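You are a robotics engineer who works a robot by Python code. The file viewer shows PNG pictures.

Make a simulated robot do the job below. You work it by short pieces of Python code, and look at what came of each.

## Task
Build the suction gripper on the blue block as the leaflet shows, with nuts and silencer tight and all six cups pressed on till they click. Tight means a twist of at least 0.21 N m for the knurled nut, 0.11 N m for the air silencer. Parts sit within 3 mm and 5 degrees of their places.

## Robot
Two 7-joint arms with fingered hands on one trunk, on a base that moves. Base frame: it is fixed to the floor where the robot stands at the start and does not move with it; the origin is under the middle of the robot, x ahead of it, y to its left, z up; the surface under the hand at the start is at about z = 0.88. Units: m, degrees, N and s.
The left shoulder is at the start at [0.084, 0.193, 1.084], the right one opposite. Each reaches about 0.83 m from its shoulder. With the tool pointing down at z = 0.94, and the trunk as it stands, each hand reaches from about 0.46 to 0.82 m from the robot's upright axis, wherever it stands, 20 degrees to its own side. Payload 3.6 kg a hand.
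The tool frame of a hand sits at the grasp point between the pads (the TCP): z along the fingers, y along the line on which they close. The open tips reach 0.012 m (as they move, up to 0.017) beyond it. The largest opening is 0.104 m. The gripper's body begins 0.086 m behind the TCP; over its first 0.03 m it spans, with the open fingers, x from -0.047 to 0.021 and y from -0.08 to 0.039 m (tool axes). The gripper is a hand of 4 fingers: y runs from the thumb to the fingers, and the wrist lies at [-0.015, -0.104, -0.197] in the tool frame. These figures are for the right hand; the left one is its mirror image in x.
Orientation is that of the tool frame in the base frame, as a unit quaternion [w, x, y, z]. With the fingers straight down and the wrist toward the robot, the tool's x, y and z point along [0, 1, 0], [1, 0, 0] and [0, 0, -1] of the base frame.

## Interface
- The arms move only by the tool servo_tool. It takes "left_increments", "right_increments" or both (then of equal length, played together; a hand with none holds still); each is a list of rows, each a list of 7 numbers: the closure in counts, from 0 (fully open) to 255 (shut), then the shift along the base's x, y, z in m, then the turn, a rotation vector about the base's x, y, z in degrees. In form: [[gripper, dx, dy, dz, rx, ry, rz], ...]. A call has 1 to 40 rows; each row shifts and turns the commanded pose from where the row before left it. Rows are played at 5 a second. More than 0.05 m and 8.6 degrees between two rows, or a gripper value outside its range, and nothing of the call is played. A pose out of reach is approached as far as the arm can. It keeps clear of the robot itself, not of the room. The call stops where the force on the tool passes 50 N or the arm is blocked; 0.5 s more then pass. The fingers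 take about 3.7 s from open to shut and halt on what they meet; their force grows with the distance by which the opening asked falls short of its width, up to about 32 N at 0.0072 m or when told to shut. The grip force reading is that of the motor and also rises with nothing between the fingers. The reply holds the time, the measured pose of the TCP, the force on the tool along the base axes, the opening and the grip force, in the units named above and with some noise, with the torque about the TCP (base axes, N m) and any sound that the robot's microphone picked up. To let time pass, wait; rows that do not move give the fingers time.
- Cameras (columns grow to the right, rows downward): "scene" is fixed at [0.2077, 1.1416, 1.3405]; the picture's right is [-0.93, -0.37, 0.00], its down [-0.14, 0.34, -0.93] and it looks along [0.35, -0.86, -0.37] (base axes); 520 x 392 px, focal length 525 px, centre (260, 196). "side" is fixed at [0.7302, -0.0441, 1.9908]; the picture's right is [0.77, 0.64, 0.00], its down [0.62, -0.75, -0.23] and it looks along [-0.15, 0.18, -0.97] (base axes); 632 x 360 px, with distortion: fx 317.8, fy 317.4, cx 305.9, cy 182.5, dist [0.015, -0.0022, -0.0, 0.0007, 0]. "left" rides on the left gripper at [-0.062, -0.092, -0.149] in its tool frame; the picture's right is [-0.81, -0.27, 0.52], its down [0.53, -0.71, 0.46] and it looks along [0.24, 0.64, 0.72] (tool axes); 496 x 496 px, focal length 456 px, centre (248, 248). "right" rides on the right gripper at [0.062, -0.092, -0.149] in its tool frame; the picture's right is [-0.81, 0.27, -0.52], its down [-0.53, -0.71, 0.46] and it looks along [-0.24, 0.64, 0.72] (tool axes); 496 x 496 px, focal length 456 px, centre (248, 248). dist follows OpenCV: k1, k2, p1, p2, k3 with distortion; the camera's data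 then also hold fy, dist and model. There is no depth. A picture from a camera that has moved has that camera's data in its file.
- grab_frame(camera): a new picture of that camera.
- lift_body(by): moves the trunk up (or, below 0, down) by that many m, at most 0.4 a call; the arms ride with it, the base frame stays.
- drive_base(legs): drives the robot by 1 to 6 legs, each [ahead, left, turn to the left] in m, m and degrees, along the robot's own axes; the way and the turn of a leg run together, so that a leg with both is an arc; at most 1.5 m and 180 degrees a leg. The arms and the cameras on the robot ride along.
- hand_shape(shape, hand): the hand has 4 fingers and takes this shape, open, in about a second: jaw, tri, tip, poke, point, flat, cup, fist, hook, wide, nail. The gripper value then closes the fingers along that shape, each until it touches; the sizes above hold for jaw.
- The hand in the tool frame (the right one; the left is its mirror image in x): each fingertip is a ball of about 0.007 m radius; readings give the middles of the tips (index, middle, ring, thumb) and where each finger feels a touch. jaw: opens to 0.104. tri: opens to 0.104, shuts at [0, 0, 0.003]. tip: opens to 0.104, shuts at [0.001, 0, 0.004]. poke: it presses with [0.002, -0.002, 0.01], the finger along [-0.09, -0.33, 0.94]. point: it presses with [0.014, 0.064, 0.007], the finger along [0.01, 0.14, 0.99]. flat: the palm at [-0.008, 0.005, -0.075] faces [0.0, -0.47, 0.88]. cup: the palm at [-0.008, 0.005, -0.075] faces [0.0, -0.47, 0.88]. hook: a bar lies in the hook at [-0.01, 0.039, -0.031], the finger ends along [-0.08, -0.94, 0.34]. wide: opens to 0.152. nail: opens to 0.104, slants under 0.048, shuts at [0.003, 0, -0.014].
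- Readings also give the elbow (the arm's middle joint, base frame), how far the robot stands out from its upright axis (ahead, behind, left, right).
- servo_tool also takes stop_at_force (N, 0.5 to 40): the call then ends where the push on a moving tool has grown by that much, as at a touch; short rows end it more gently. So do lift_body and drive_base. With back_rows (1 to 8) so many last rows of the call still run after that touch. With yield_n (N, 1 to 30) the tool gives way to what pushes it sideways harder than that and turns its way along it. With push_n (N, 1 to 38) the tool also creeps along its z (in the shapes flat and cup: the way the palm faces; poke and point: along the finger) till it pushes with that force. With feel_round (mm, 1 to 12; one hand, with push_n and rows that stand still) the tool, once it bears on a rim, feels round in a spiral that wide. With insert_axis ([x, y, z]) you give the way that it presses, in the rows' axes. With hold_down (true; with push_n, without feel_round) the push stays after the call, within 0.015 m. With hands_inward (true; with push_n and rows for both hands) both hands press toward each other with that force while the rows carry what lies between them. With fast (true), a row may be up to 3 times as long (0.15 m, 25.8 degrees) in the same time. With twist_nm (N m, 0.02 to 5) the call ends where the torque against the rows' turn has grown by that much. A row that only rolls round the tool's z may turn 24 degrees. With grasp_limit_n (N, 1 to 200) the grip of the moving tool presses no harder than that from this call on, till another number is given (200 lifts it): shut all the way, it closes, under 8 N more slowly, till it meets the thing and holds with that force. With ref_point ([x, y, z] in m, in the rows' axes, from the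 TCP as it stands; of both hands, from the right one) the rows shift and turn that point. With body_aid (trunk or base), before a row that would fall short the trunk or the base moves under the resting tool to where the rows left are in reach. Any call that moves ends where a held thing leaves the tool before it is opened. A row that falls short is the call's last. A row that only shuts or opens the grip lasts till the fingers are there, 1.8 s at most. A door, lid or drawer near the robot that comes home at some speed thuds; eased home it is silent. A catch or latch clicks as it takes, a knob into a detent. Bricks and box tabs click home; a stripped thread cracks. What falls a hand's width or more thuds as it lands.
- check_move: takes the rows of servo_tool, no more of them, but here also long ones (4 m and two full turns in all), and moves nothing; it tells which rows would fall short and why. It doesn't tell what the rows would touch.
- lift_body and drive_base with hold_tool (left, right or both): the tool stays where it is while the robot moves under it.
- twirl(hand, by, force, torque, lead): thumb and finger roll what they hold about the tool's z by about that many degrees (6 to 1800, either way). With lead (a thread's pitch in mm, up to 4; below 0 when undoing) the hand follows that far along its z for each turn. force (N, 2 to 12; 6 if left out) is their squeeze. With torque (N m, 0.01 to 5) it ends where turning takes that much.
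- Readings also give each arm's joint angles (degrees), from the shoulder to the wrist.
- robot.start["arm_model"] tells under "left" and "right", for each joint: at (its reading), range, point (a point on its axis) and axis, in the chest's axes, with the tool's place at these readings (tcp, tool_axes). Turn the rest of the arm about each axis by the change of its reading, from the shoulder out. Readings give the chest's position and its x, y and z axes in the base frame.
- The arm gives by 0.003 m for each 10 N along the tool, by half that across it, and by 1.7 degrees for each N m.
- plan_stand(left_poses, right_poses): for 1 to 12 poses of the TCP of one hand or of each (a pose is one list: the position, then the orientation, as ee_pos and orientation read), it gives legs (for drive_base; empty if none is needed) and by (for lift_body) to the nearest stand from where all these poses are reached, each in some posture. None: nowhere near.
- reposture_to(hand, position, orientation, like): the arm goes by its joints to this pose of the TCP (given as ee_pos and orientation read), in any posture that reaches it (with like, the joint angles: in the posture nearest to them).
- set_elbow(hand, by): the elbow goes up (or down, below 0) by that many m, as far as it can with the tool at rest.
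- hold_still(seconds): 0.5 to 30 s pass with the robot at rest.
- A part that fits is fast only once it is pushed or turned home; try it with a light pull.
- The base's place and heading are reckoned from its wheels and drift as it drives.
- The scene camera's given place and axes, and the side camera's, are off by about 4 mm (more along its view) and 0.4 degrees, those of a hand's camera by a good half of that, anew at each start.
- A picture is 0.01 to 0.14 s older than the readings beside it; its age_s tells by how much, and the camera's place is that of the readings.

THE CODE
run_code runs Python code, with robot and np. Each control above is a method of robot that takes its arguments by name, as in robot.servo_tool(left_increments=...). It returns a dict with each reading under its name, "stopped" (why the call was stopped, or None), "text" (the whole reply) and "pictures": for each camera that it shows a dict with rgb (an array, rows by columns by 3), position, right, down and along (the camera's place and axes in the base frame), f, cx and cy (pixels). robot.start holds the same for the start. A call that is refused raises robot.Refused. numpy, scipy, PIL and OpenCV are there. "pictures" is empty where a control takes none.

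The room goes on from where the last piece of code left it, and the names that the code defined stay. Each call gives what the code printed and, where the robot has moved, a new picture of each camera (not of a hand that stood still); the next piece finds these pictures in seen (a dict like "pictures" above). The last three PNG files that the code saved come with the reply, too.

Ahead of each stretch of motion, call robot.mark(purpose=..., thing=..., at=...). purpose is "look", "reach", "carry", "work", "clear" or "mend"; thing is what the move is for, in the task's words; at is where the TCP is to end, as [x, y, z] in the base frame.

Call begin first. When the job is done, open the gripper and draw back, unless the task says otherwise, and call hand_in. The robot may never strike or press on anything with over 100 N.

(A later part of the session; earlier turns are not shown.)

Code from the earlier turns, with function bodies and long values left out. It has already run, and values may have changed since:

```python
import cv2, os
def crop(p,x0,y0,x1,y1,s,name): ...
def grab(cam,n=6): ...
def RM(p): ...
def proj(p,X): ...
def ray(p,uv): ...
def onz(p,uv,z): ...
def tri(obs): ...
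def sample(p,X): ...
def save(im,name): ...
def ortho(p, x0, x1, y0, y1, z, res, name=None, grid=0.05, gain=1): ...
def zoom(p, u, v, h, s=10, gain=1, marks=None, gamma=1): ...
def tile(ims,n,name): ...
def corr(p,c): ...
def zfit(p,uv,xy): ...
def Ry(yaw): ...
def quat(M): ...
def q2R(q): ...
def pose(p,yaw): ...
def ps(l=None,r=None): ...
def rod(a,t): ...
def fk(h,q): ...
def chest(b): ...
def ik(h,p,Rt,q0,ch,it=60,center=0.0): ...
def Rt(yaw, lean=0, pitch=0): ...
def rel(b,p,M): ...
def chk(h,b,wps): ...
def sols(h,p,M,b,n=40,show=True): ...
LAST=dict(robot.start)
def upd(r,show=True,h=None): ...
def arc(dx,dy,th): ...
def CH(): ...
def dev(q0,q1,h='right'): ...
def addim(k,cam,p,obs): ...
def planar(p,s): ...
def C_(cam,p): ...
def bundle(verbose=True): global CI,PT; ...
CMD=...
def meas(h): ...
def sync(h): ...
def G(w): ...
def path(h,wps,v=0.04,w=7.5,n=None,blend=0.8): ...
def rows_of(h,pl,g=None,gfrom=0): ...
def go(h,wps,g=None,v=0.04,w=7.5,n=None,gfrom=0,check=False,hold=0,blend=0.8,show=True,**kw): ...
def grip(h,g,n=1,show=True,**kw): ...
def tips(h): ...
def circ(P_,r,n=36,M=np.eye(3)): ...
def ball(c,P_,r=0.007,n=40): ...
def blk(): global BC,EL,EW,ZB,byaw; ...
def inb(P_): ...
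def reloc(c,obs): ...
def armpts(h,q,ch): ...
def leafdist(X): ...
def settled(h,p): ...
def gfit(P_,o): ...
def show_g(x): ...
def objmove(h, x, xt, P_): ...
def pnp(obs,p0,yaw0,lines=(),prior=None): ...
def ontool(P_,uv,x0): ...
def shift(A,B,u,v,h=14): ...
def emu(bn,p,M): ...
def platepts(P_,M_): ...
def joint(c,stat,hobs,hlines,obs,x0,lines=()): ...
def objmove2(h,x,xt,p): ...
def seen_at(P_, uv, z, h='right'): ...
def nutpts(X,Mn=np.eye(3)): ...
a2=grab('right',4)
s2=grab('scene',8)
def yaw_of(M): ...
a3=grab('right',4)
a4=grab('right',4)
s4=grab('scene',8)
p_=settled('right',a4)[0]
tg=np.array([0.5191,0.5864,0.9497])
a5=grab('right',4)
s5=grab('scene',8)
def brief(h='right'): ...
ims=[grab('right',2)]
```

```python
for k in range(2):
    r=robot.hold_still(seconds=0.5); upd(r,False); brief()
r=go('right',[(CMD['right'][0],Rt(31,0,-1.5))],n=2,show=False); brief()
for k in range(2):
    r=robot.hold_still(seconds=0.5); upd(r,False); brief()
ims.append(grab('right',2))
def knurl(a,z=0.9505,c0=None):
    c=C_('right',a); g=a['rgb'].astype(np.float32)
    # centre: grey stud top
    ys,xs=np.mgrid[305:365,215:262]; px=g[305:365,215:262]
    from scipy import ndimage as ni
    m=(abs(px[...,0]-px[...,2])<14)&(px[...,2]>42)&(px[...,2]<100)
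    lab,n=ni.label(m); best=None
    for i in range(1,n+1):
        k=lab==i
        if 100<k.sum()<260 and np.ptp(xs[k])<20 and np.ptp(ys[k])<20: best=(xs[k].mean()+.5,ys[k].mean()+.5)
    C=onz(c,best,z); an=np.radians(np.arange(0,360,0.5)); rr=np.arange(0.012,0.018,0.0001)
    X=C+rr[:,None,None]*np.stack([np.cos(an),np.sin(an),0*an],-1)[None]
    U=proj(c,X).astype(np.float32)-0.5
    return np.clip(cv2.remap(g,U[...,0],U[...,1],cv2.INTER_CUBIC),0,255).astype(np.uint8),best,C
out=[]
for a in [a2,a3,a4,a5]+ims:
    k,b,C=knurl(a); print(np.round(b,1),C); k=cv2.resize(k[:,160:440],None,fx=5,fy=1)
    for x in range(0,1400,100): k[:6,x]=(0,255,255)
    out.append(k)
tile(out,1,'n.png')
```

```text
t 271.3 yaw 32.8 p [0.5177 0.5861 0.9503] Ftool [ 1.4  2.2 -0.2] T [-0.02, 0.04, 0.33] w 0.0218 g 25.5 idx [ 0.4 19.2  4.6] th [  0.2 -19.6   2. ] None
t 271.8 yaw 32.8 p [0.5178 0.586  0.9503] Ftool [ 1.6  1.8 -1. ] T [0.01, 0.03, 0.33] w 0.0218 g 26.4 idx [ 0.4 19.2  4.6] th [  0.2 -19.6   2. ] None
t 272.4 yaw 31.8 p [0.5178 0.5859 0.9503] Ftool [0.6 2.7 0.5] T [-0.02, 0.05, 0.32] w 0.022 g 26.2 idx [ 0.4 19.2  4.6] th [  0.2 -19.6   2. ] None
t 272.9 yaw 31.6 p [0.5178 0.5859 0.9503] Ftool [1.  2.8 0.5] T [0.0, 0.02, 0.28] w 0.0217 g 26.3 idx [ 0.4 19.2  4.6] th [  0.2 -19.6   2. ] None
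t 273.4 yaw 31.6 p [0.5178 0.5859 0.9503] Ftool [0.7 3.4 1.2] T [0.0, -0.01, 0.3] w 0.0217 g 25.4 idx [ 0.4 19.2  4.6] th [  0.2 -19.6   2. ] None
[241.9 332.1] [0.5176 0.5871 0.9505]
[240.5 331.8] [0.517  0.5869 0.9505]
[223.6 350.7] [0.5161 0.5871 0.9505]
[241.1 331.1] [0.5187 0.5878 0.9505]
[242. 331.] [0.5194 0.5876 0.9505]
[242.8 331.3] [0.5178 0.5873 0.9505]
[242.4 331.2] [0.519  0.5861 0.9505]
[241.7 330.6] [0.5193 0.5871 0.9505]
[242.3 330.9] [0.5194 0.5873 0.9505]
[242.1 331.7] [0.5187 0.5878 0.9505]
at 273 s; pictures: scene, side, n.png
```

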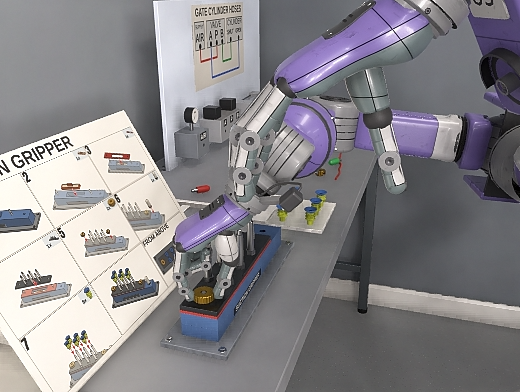

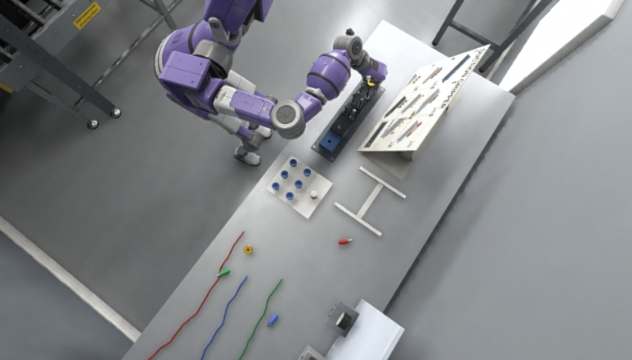

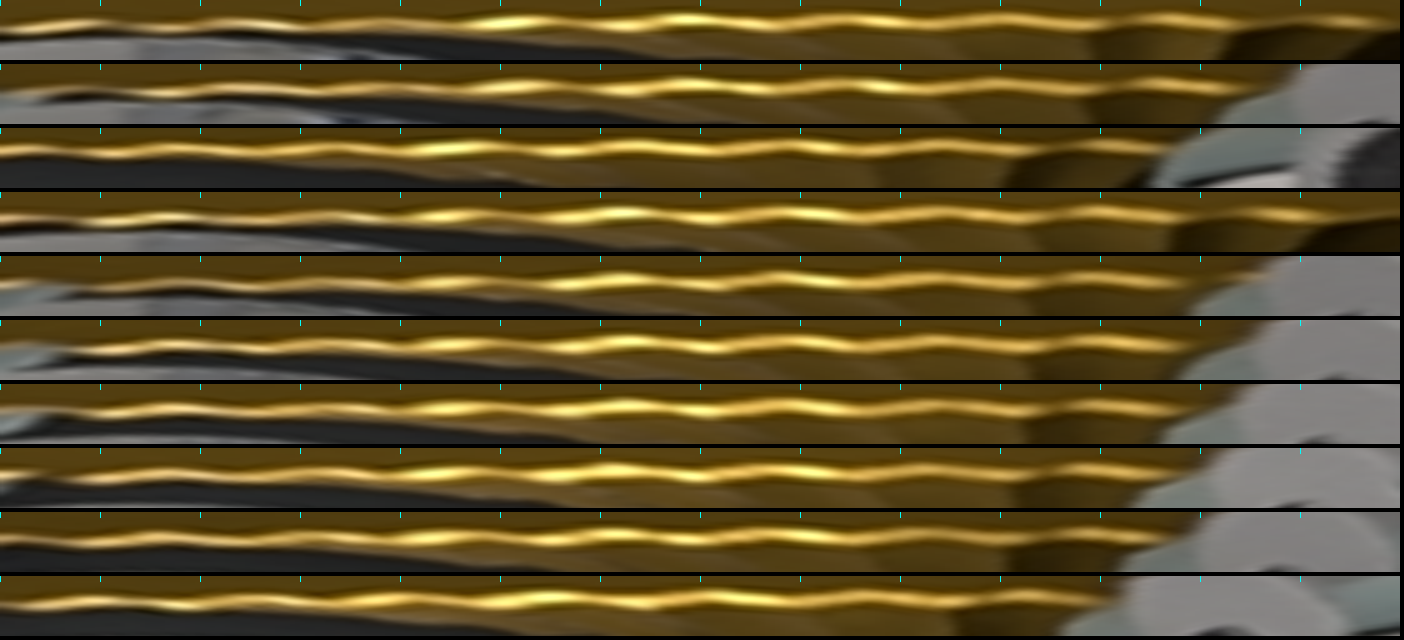

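```python
robot.mark(purpose='clear',thing='knurled nut',at=[0.519,0.586,0.96])
r=go('right',[(CMD['right'][0],Rt(36,0,-1.5))],g=G(0.042),n=4,show=False); brief()
N2=PT['nut2'].copy(); print(N2)
hov=np.r_[N2[:2],0.917]
robot.mark(purpose='reach',thing='knurled nut',at=[N2[0],N2[1],0.8937])
wp=[([0.519,0.586,1.0],Rt(34,0,-1.5)),([0.519,0.575,1.05],Rt(32,0,-1.5)),([0.53,0.36,1.05],Rt(20,0,-1.5)),([0.555,-0.08,0.99],Rt(2,0,-1.5)),([N2[0],N2[1],0.95],Rt(0,0,-1.5)),(hov,Rt(0,0,-1.5))]
r=go('right',wp,v=0.035,check=True)
a6=grab('right',4); s6=grab('scene',8)
uv=proj(C_('right',a6),N2); print(uv)
tile([zoom(a6,uv[0],uv[1],60,5,marks=proj(C_('right',a6),circ(N2,0.015))),zoom(s6,203,295,30,10)],2,'n.png')
```

```text
t 274.8 yaw 36.1 p [0.5183 0.5857 0.9513] Ftool [-0.1 -0.3 -0.9] T [0.01, -0.02, -0.05] w 0.0439 g 0.2 idx [ 0.3 29.1  4.2] th [  0.  -28.6   2.3] None
[ 0.5602 -0.1494  0.8936]
t: 280.9
right_ee_pos: [0.5594, -0.1506, 0.9207]
right_orientation: [0.011, 0.706, 0.708, 0.007]
right_force: [0.3, -0.5, 0.8]
right_wrist_torque: [0.0, 0.01, -0.02]
right_width: 0.044
right_grasp_force: 0.0
right_shape: tip
right_fingertips: [[0.0003, 0.0291, 0.0042], [-0.008, -0.0032, -0.0478], [-0.0256, -0.0067, -0.0554], [0.0, -0.0286, 0.0023]]
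right_joint angles: [130.8, 110.4, -88.5, 96.7, 84.1, -60.2, 6.5]
right_elbow: [0.1597, -0.1647, 1.0748]
right joints allow a turn about the tool's z of: [100.0, -100.0]
stopped: None | err mm [-0.8 -1.2  3.7] deg [-0.33  0.04  0.16]
[209.8981 351.4678]
at 281 s; pictures: scene, right, side, n.png
```

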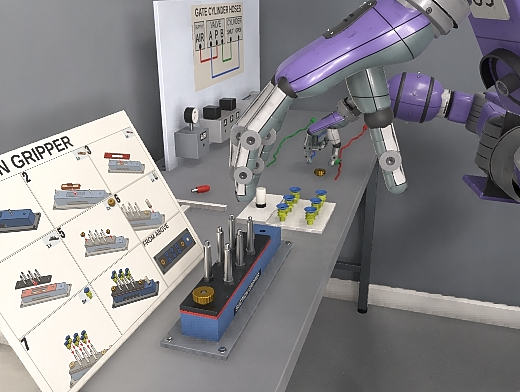

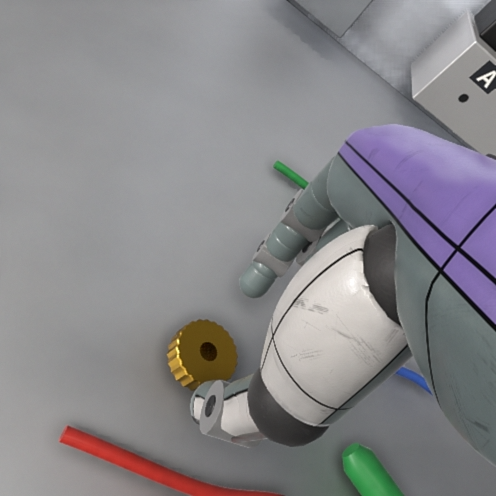

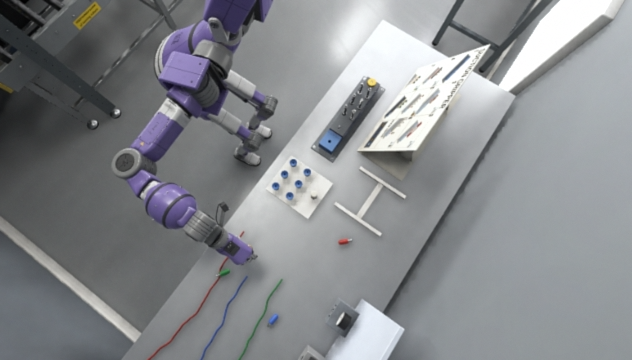

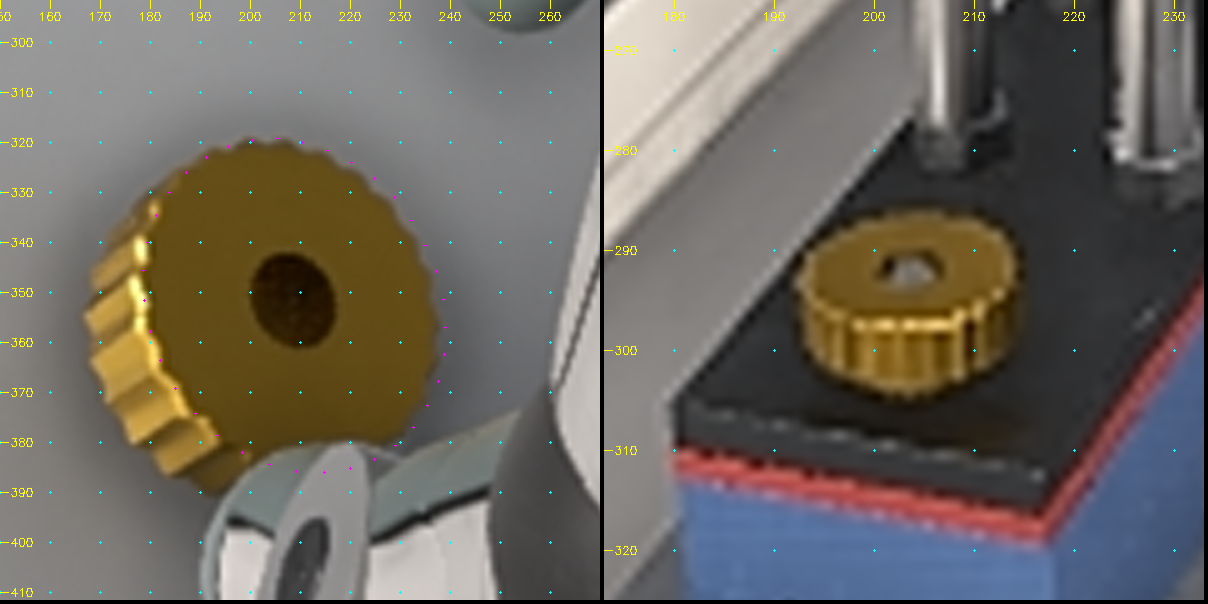

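```python
print(seen_at(a6,(208.6,351.6),0.894), settled('right',a6)[0], meas('right')[0], CMD['right'][0])
q=LAST['right_joint angles']; t,T,pts,ax=fk('right',q); c_,A_=CH(); print(A_@t+c_)
uv=proj(CI['sc'],N2); tp=tips('right')
tile([zoom(s6,uv[0],uv[1]-5,22,14,marks=proj(CI['sc'],np.r_[circ(N2,0.015,12),tp[[0,3]],tp[[0,3]]-[0,0,0.008]]))],1,'n.png')
```

```text
[ 0.0007  0.0018 -0.0259] [ 0.5594 -0.1508  0.919 ] [ 0.5594 -0.1506  0.9207] [ 0.5602 -0.1494  0.917 ]
[ 0.5583 -0.1499  0.9188]
at 281 s; pictures: n.png
```

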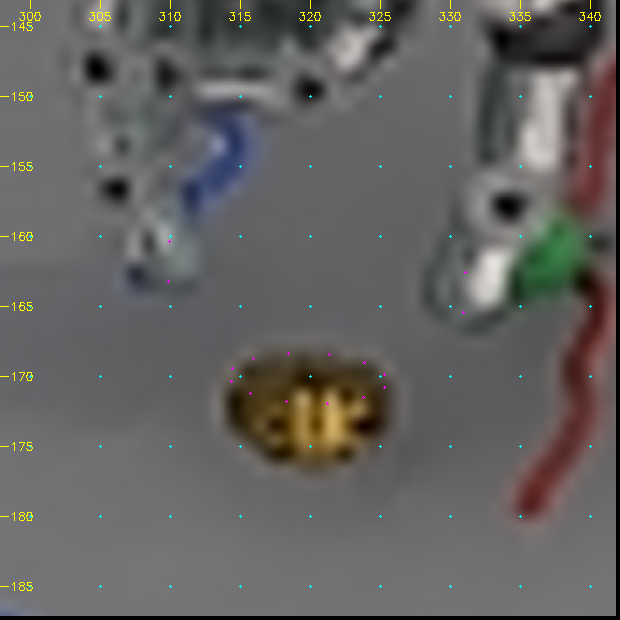

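```python
CMD['right'][0]=CMD['right'][0]+[-0.0008,-0.0012,0.0016]
tg=np.array([0.5601,-0.1488,0.8938])
r=go('right',[(tg+[0,0,0.012],None),(tg,None)],v=0.005,stop_at_force=4,show=False); brief()
a7=grab('right',2)
r=grip('right',G(0.016),n=5,grasp_limit_n=9,show=False); brief(); print(LAST['right_touch'])
a8=grab('right',2)
if 0.026<LAST['right_width']<0.031:
    robot.mark(purpose='carry',thing='knurled nut',at=[0.5344,0.3773,0.9545])
    r=go('right',[(tg+[0,0,0.025],None)],v=0.006,show=False); brief(); print(LAST['right_touch'])
a9=grab('right',2)
tile([zoom(a,245,330,60,4) for a in (a7,a8,a9)],3,'n.png')
```

```text
t 282.6 yaw 0.2 p [ 0.5602 -0.1483  0.8945] Ftool [-0.2 -0.2 -0.2] T [0.04, -0.02, 0.0] w 0.044 g 0.0 idx [ 0.3 29.1  4.2] th [  0.  -28.6   2.3] None
t 284.4 yaw 0.2 p [ 0.5602 -0.1483  0.8944] Ftool [-0.6  0.2  0.6] T [0.0, -0.02, -0.01] w 0.0274 g 9.5 idx [ 1.2 18.8  4. ] th [  0.7 -21.    3.4] None
[[-0.0002, 0.0143, 0.0018], None, None, [0.0019, -0.0142, 0.0027]]
t 286.8 yaw 0.2 p [ 0.5586 -0.1478  0.9187] Ftool [-0.2  0.1  1.5] T [0.01, 0.0, -0.02] w 0.0274 g 8.7 idx [ 1.2 18.8  4. ] th [  0.9 -20.2   3.2] None
[[0.0001, 0.0143, 0.0029], None, None, [0.0012, -0.0153, 0.003]]
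at 287 s; pictures: scene, right, side, n.png
```

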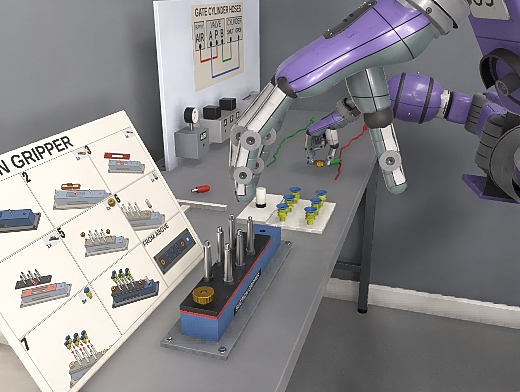

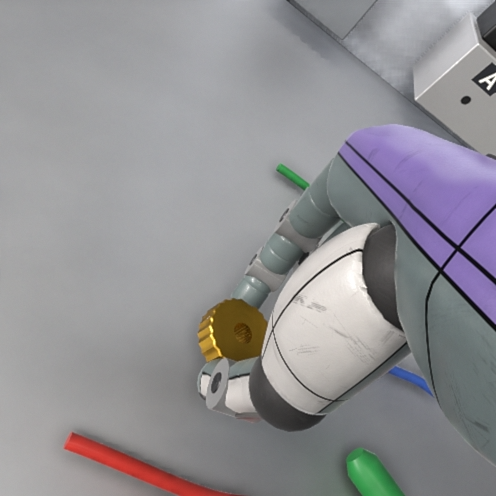

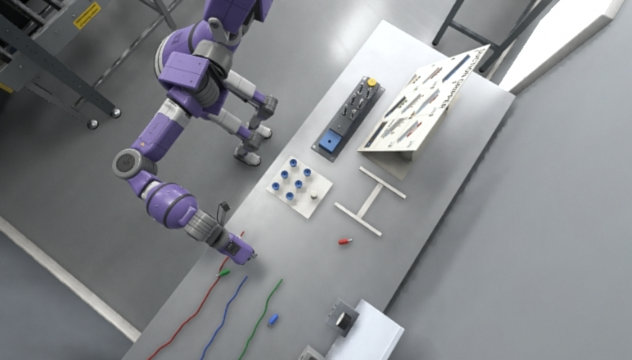

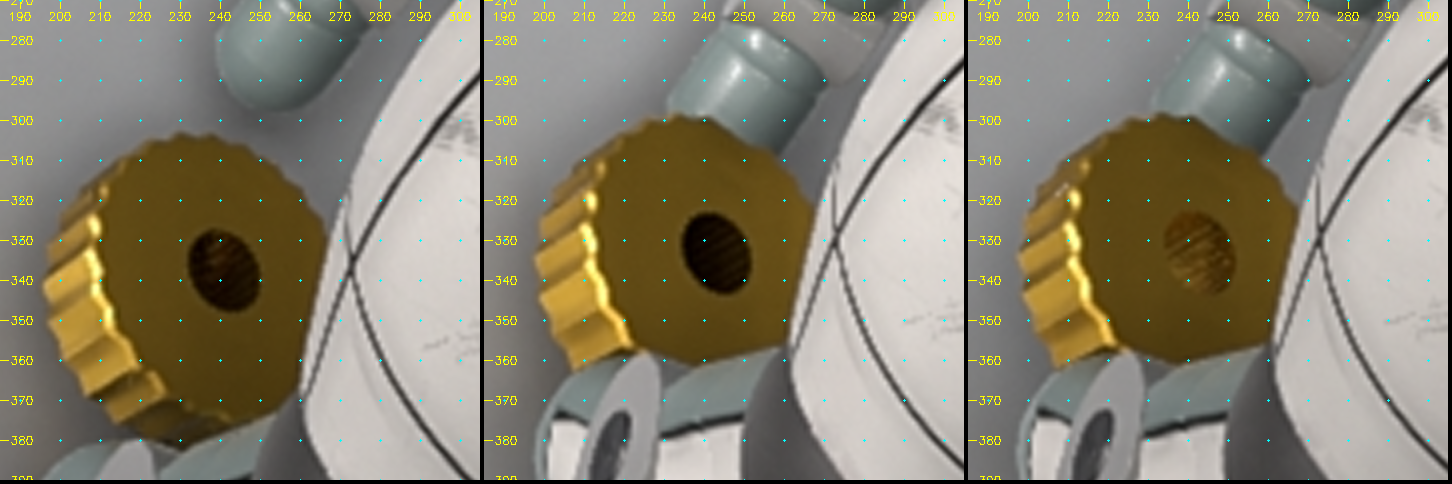

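```python
TR=PT['studR_top'].copy(); print(TR)
hov=np.array([TR[0]-0.0008,TR[1],0.99])
r=go('right',[([0.558,-0.12,0.975],None),([0.548,0.05,1.0],Rt(6,0,-1.5)),(hov,Rt(15,0,-1.5))],v=0.028,hold=1,check=True)
b1=grab('right',4); s7=grab('scene',10)
c=C_('right',b1); uv=proj(c,TR); print(uv,settled('right',b1)[0]); us=proj(CI['sc'],TR)
tile([zoom(b1,220,350,60,5,marks=proj(c,circ(TR,0.004,12))),zoom(s7,us[0],us[1]-8,25,12,marks=proj(CI['sc'],np.r_[circ(TR,0.004,8),circ(meas('right')[0],0.015,24)]))],2,'n.png')
```

```text
[0.5344 0.3773 0.9493]
t: 291.9
right_ee_pos: [0.5329, 0.3791, 0.9913]
right_orientation: [0.011, 0.609, 0.793, 0.009]
right_force: [-1.0, 0.0, -0.3]
right_wrist_torque: [-0.01, -0.01, -0.01]
right_width: 0.0244
right_grasp_force: 9.5
right_shape: tip
right_fingertips: [[0.0002, 0.0193, 0.0042], [-0.0091, -0.0016, -0.0577], [-0.0249, -0.0047, -0.0651], [-0.0019, -0.021, 0.0024]]
right_touch: [[-0.001, 0.0139, 0.0044], -, -, [-0.0001, -0.0151, 0.003]]
right_joint angles: [132.9, 42.3, -81.2, 117.0, 64.8, -92.7, 76.6]
right_elbow: [0.4314, 0.0524, 1.1257]
right joints allow a turn about the tool's z of: [130.0, -210.0]
stopped: None | err mm [-0.7  1.8  1.3] deg [-0.34 -0.18 -0.05]
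[201.7919 364.5835] [0.5328 0.3792 0.9892]
at 292 s; pictures: scene, right, side, n.png
```

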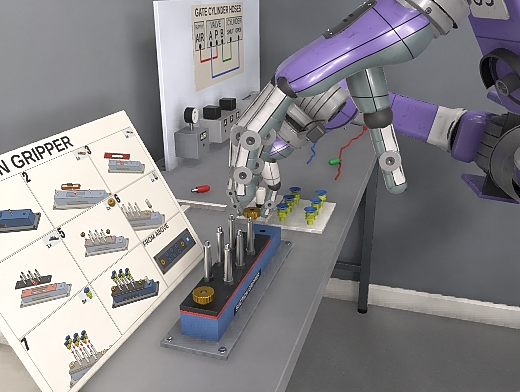

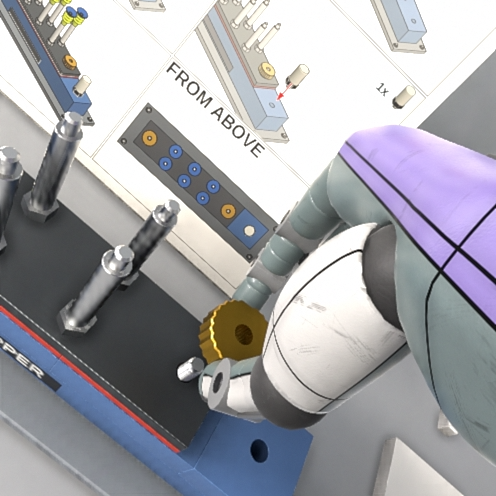

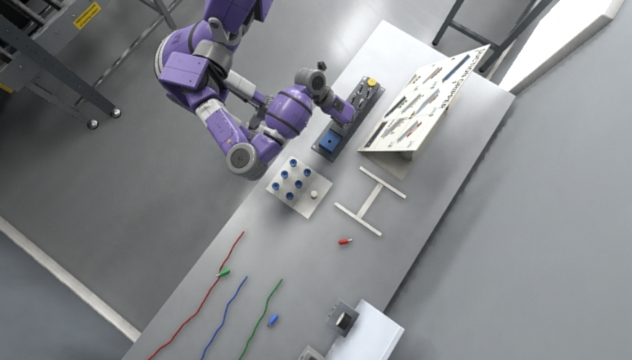

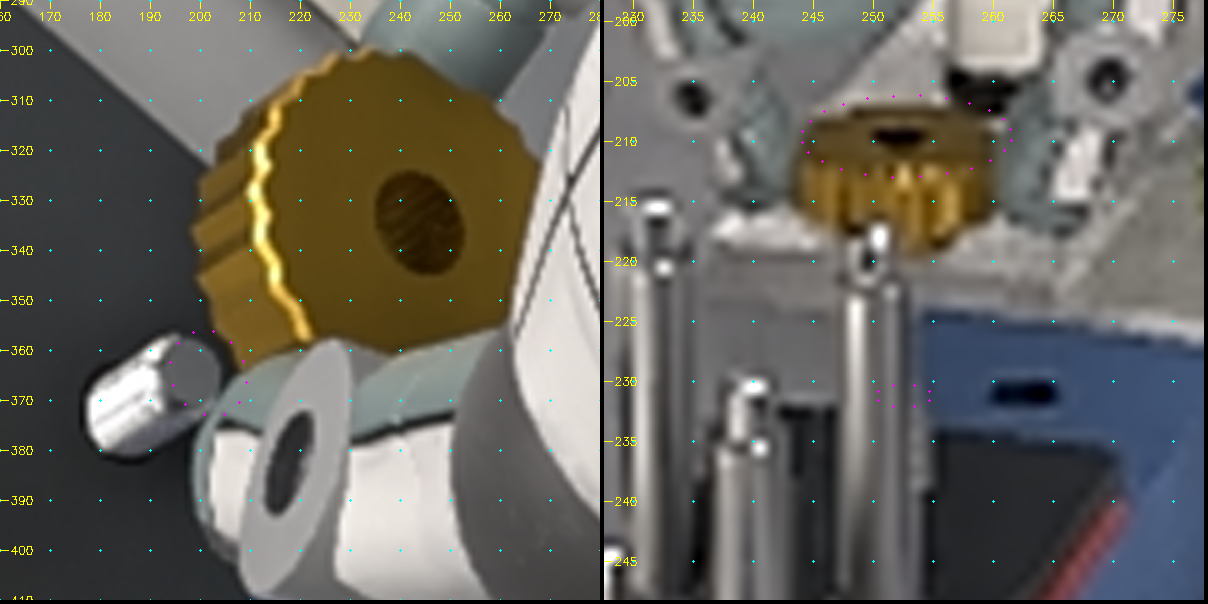

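```python
tile([zoom(b1,260,451,20,8),zoom(b1,170,210,20,8),zoom(b1,120,257,20,8),zoom(b1,72,121,20,8),zoom(b1,12,156,20,8)],5,'n.png')
c=reloc(C_('right',b1),{'studR_top':(198,364.7),'sil_hole':(259.8,451.2)})
X,e=tri([(c,np.array([244,334.5])),(CI['sc'],np.array([252.0,209.6]))]); print(X,e,(TR-X)*1000)
p_,M_=settled('right',b1); p_=p_+c['position']-C_('right',b1)['position']; print(p_,M_.T@(X-p_))
print(seen_at(b1,(198,364.7),0.9493),seen_at(b1,(244,334.5),0.99))
```

```text
reloc [ 1.21 -1.15  0.32] [ 0.6  0.5 -0.3 -0.6  1.2 -1.2  0.3]
[0.5346 0.3778 0.9902] [array([ 0.4, -0.5]), array([0.1, 0.1])] [ -0.1587  -0.4308 -40.8393]
[0.534  0.3781 0.9895] [-0.0005  0.0005 -0.0006]
[ 0.0009 -0.0007 -0.0409] [ 0.001  -0.0005 -0.0002]
at 292 s; pictures: n.png
```

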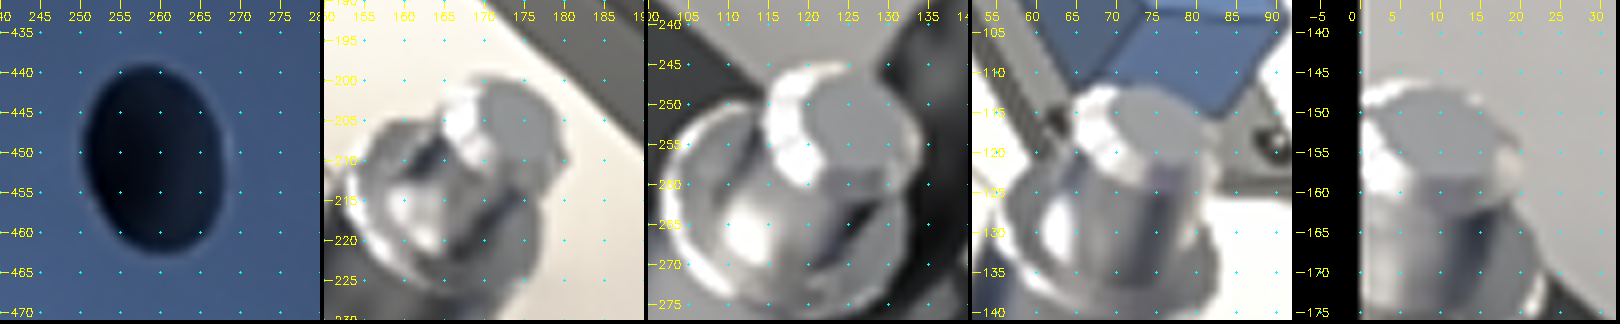

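```python
STEMOBS=[(c,{'FR':(174.2,205.6),'NR':(125.6,252.2),'FM':(75.3,116.8),'NM':(9.8,152.3)})]
p0=CMD['right'][0]+[-0.0001,-0.0003,0]
r=go('right',[(np.r_[p0[:2],0.968],None)],v=0.006,show=False); brief()
r=go('right',[(np.r_[p0[:2],0.950],None)],v=0.0012,stop_at_force=2.5,show=False); brief(); print(LAST['right_touch'])
b2=grab('right',3); s8=grab('scene',8)
tile([zoom(b2,235,335,60,5),zoom(s8,us[0],us[1],25,12,marks=proj(CI['sc'],circ(TR+[0,0,0.005],0.015,24)))],2,'n.png')
```

```text
t 293.5 yaw 15.0 p [0.5322 0.3775 0.9677] Ftool [ 0.6 -0.9  0.4] T [-0.02, -0.04, -0.04] w 0.0245 g 9.4 idx [ 0.2 19.3  4.2] th [  0.5 -21.    3.2] None
t 297.0 yaw 15.0 p [0.5318 0.3782 0.9551] Ftool [ 1.4  0.4 -0.5] T [-0.01, 0.01, 0.02] w 0.0244 g 8.8 idx [ 0.2 19.3  4.2] th [  0.1 -19.9   3.1] stopped in row 15 (right hand): the force on the tool changed by as much as was asked; the commanded pose now lies on the row's line, as far along as the tool got
[[-0.0007, 0.0144, 0.0042], None, None, [0.0006, -0.015, 0.0029]]
at 297 s; pictures: scene, right, side, n.png
```

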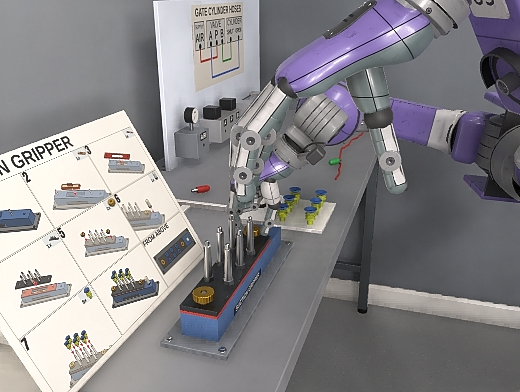

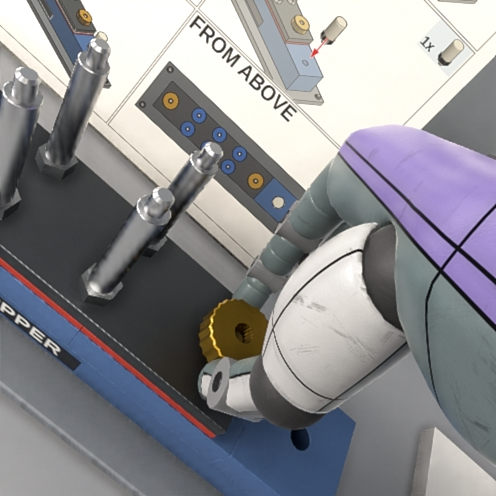

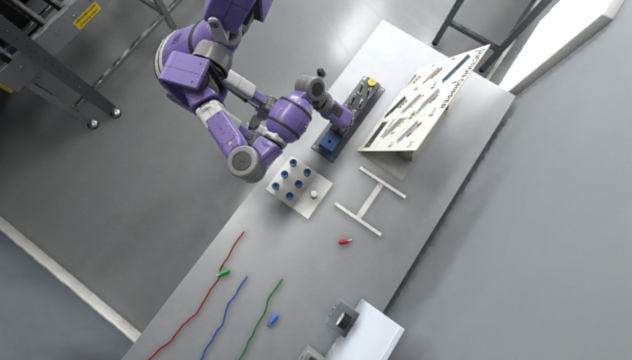

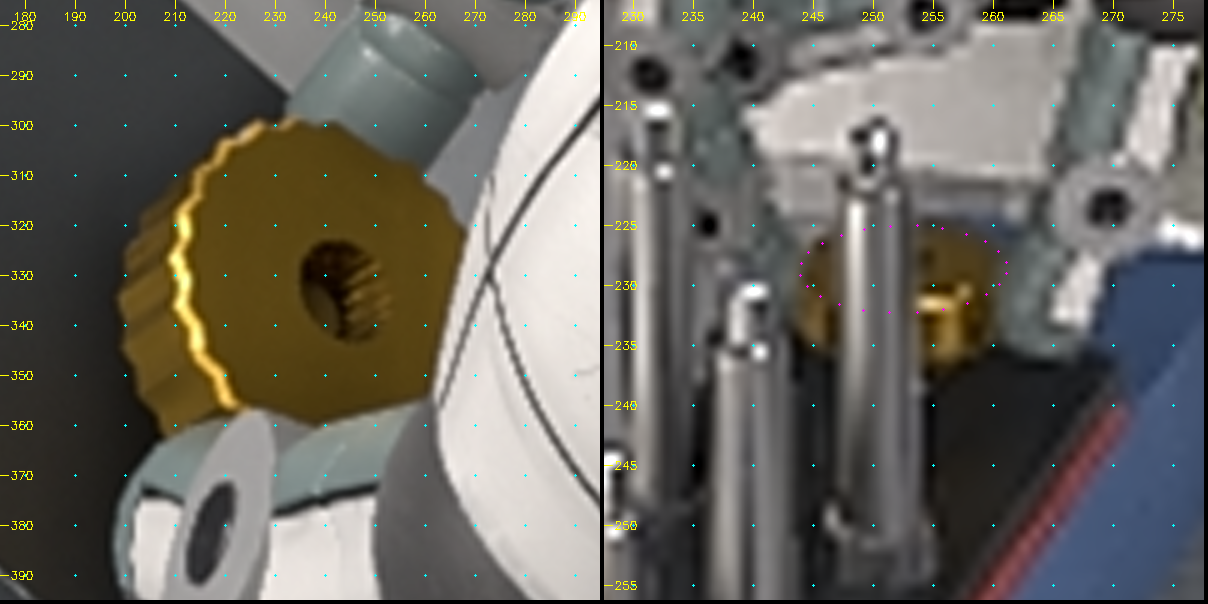

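```python
robot.mark(purpose='work',thing='knurled nut',at=[0.533,0.3775,0.950])
r=robot.twirl(hand='right',by=1200,force=6,lead=1.4); upd(r,False); brief(); print(r['text'][-200:])
b3=grab('right',3); s9=grab('scene',8)
print(settled('right',b3)[0])
tile([zoom(b3,235,335,60,5),zoom(s9,us[0],us[1],25,12,marks=proj(CI['sc'],circ(TR+[0,0,0.001],0.015,24)))],2,'n.png')
```

```text
t 354.4 yaw 15.0 p [0.5323 0.3775 0.9504] Ftool [-0.4  0.2 -0.3] T [0.02, 0.01, 0.03] w 0.0351 g 0.0 idx [ 1.4 23.1  4.1] th [ -0.6 -24.8   2.3] it turns too hard, or the strokes slip, at about 0.22 N m
7, 1.0939]
chest axes: [[0.7838, 0.282, -0.5533], [-0.3386, 0.9409, 0.0], [0.5206, 0.1874, 0.833]]
fingers rolled: 1177.0
strokes: 29
stopped: it turns too hard, or the strokes slip, at about 0.22 N m
[0.5339 0.3764 0.9513]
at 354 s; pictures: scene, right, side, n.png
```

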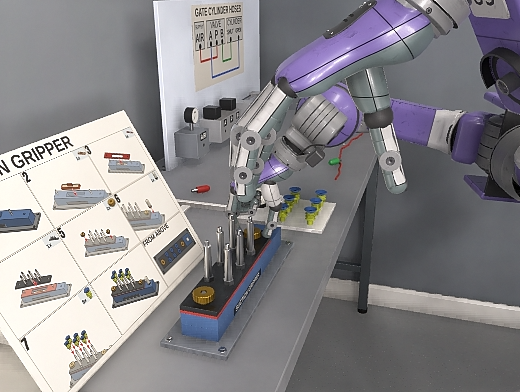

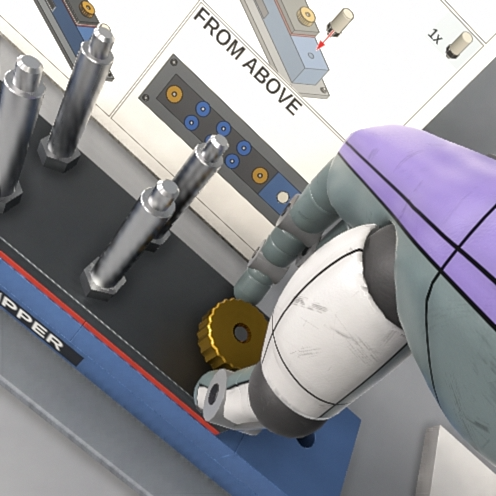

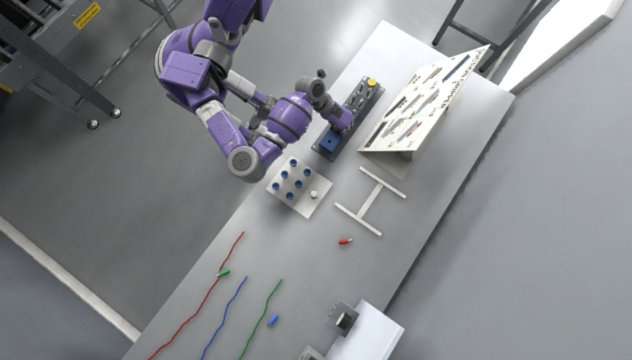

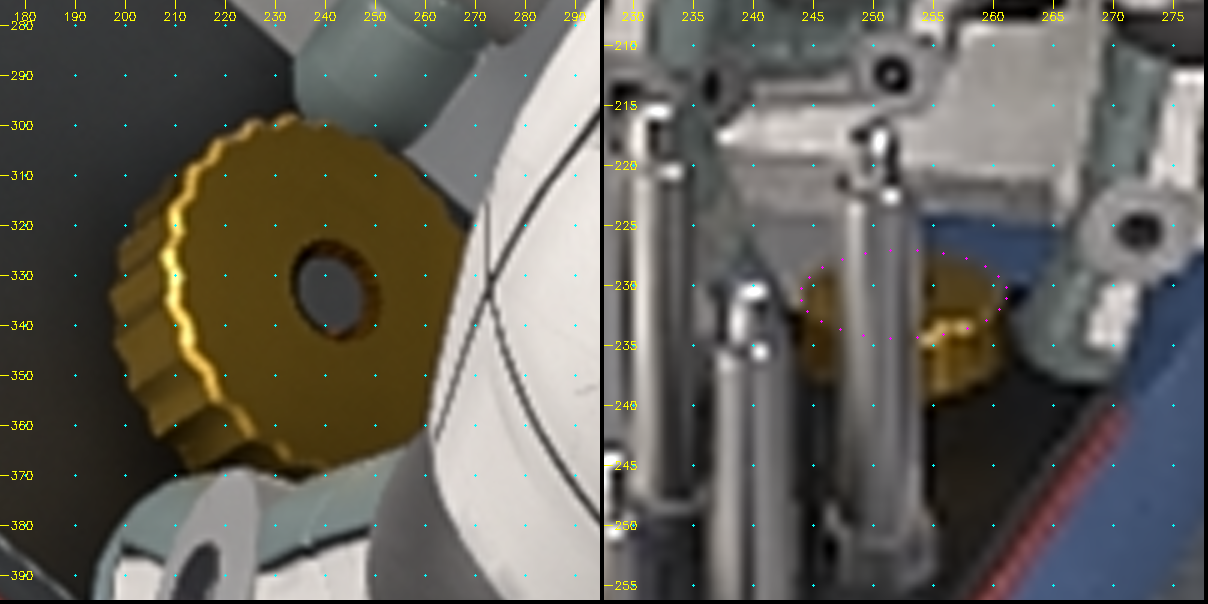

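```python
CMD['right'][0]=np.array([0.5328,0.3772,0.9507]); CMD['right'][2]=G(0.035)
r=go('right',[(CMD['right'][0]+[0,0,-0.0005],None)],g=G(0.016),n=5,grasp_limit_n=26,show=False); brief(); print(LAST['right_touch'])
ims=[grab('right',2)]
for y,n_ in ((8,4),(5,2),(2,2),(-1,2)):
    r=go('right',[(CMD['right'][0],Rt(y,0,-1.5))],n=n_,hold=1,show=False); brief(); ims.append(grab('right',2))
    ft=np.array(LAST['right_fingertips'])
    if r['stopped'] or LAST['right_wrist_torque'][2]>0.245 or max(abs(ft[0,0]),abs(ft[3,0]))>0.0045 or np.linalg.norm(LAST['right_force'])>8: break
r=robot.hold_still(seconds=0.6); upd(r,False); brief(); ims.append(grab('right',2))
print(LAST['right_touch'])
out=[]
for a in [b3]+ims:
    k,b,C=knurl(a); k=cv2.resize(k[:,100:380],None,fx=5,fy=1)
    for x in range(0,1400,100): k[:6,x]=(0,255,255)
    out.append(k)
tile(out,1,'n.png')
```

```text
t 356.5 yaw 15.1 p [0.5308 0.3794 0.9488] Ftool [ 4.5 -0.5 -0.4] T [0.03, -0.03, -0.11] w 0.0262 g 25.6 idx [ 9.1 15.6  3.7] th [  0.  -18.2   2.1] None
[[0.0062, 0.0124, 0.0039], None, None, [0.0003, -0.0133, 0.0021]]
t 357.6 yaw 8.8 p [0.5314 0.3805 0.95  ] Ftool [9.5 0.1 0.4] T [0.06, 0.0, 0.21] w 0.0219 g 26.3 idx [ 3.6 16.3  4.5] th [  0.3 -17.9   2.2] None
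t 358.2 yaw 8.9 p [0.5314 0.3829 0.9496] Ftool [10.8  1.2 -0.3] T [0.06, 0.04, 0.24] w 0.0214 g 26.6 idx [ 1.1 16.4  2.2] th [  1.  -17.4   1.8] None
[[-0.0003, 0.0138, 0.0032], None, None, [-0.0003, -0.0134, 0.0021]]
at 358 s; pictures: scene, right, side, n.png
```

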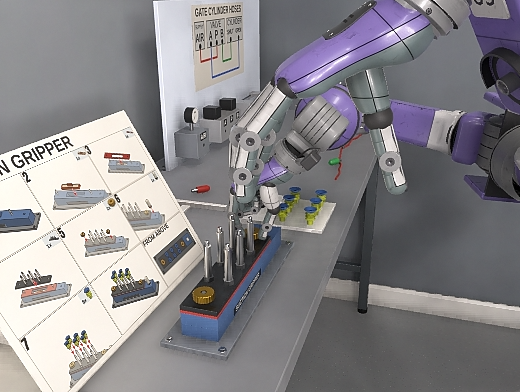

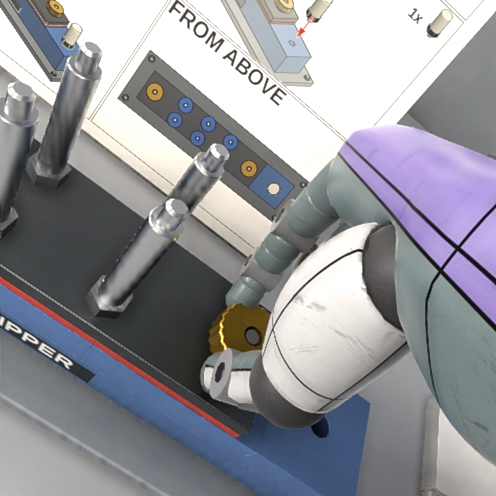

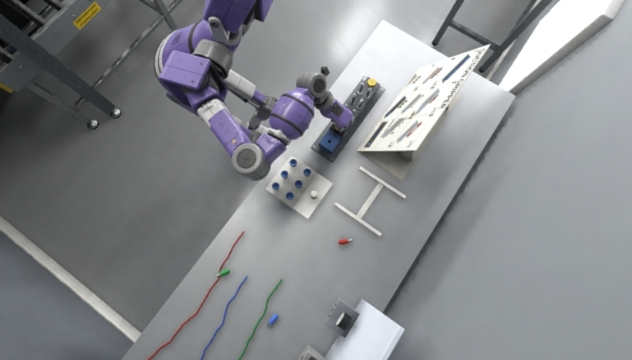

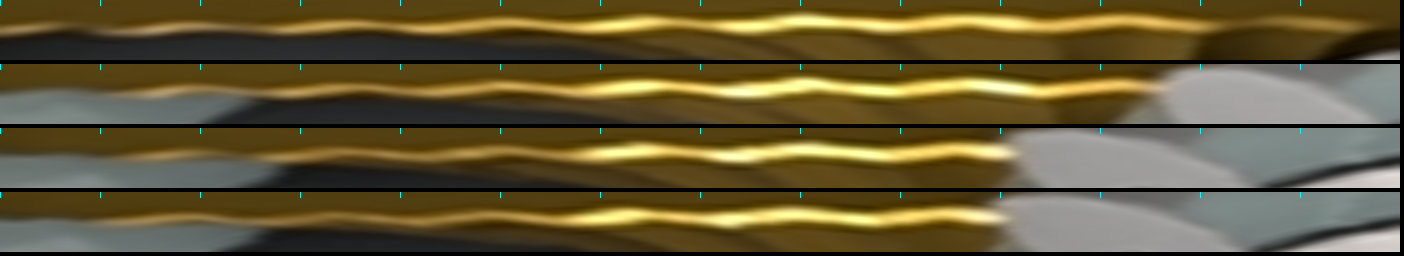

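```python
robot.mark(purpose='mend',thing='knurled nut',at=[0.533,0.377,0.950])
r=go('right',[(CMD['right'][0]+[0.0002,-0.0003,0],Rt(15,0,-1.5))],g=G(0.042),n=4,show=False); brief()
b4=grab('right',2); print(knurl(b4)[1],settled('right',b4)[0])
tile([zoom(b4,245,330,60,5),zoom(a5,245,330,60,5)],2,'n.png')
```

```text
t 360.3 yaw 14.8 p [0.5316 0.3778 0.9501] Ftool [0.  0.3 0.7] T [-0.01, -0.01, -0.02] w 0.0478 g 0.1 idx [-0.4 28.4  4. ] th [ -0.8 -30.8   2.9] None
(np.float64(243.05244755244755), np.float64(332.03146853146853)) [0.5322 0.377  0.9492]
at 360 s; pictures: scene, right, side, n.png
```

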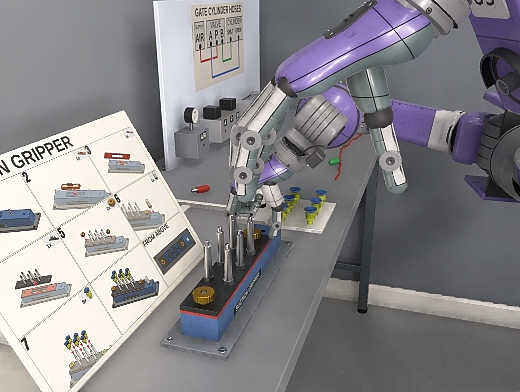

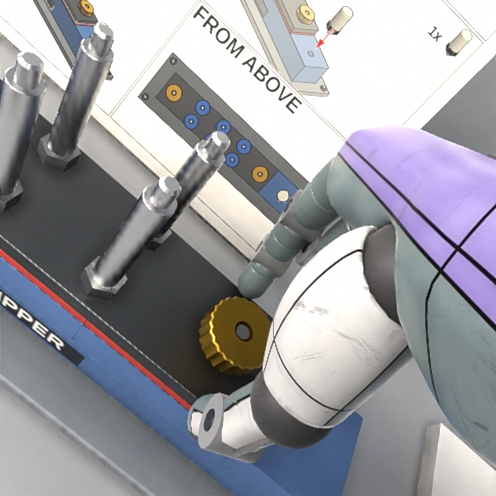

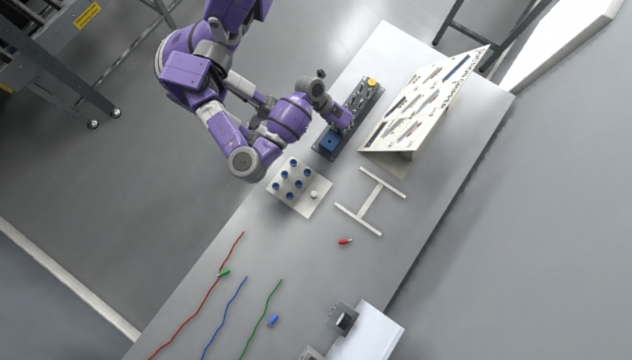

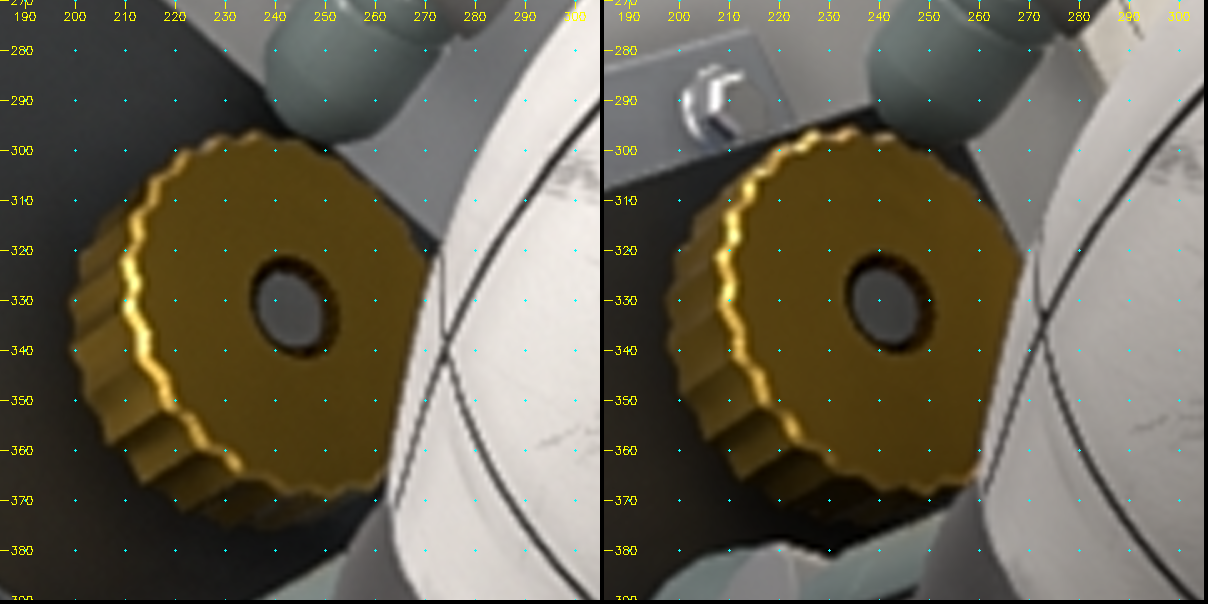

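```python
robot.mark(purpose='work',thing='knurled nut',at=[0.533,0.377,0.950])
r=go('right',[(CMD['right'][0]+[0.0002,-0.0007,0],None)],g=G(0.016),n=1,hold=5,grasp_limit_n=26,show=False); brief(); print(LAST['right_touch'])
ims=[grab('right',2)]
def okgrip():
    ft=np.array(LAST['right_fingertips']); return not(LAST['stopped'] or max(abs(ft[0,0]),abs(ft[3,0]))>0.0045 or np.linalg.norm(LAST['right_force'])>7)
if okgrip():
  for y,n_ in ((8,4),(5,2),(3,2),(1,2)):
    r=go('right',[(CMD['right'][0],Rt(y,0,-1.5))],n=n_,hold=2,show=False); brief(); ims.append(grab('right',2))
    if not okgrip() or LAST['right_wrist_torque'][2]>0.265: break
  r=robot.hold_still(seconds=0.5); upd(r,False); brief(); ims.append(grab('right',2))
print(LAST['right_touch'])
out=[]
for a in [b3,b4]+ims:
    k,b,C=knurl(a); k=cv2.resize(k[:,100:380],None,fx=5,fy=1)
    for x in range(0,1400,100): k[:6,x]=(0,255,255)
    out.append(k)
tile(out,1,'n.png')
```

```text
t 362.6 yaw 15.0 p [0.533  0.3777 0.9492] Ftool [ 3.5  2.7 -0.4] T [-0.04, -0.04, 0.04] w 0.021 g 23.8 idx [-0.3 17.9  4.1] th [  0.9 -19.3   2.8] None
[[-0.0015, 0.0138, 0.0042], None, None, [-0.001, -0.0145, 0.0024]]
t 363.9 yaw 8.3 p [0.5328 0.3771 0.9501] Ftool [ 2.1  3.4 -0.1] T [-0.01, -0.01, 0.04] w 0.0211 g 23.6 idx [-0.3 17.9  4.1] th [  0.3 -20.3   1.7] None
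t 364.8 yaw 5.1 p [0.5327 0.3774 0.9501] Ftool [2.8 2.6 0.9] T [-0.01, 0.01, 0.08] w 0.0211 g 23.2 idx [-0.3 17.9  4.1] th [ -1.  -19.3   2.9] None
t 365.7 yaw 3.2 p [0.5327 0.3773 0.9501] Ftool [1.5 2.  0.1] T [0.01, -0.02, 0.06] w 0.021 g 23.4 idx [-0.3 17.9  4.1] th [ -1.  -19.3   2.9] None
t 366.6 yaw 1.1 p [0.5327 0.3771 0.95  ] Ftool [ 1.3  3.2 -0.1] T [0.02, -0.06, 0.14] w 0.0214 g 23.4 idx [-0.3 17.9  4.1] th [ -1.  -19.3   2.9] None
t 367.1 yaw 1.3 p [0.5327 0.3769 0.9501] Ftool [0.2 3.7 0.1] T [0.01, -0.07, 0.12] w 0.0213 g 24.8 idx [ 0.8 18.   3.9] th [ -1.  -19.3   2.9] None
[[0.0007, 0.0136, 0.0039], None, None, [-0.0011, -0.0153, 0.0016]]
at 367 s; pictures: scene, right, side, n.png
```

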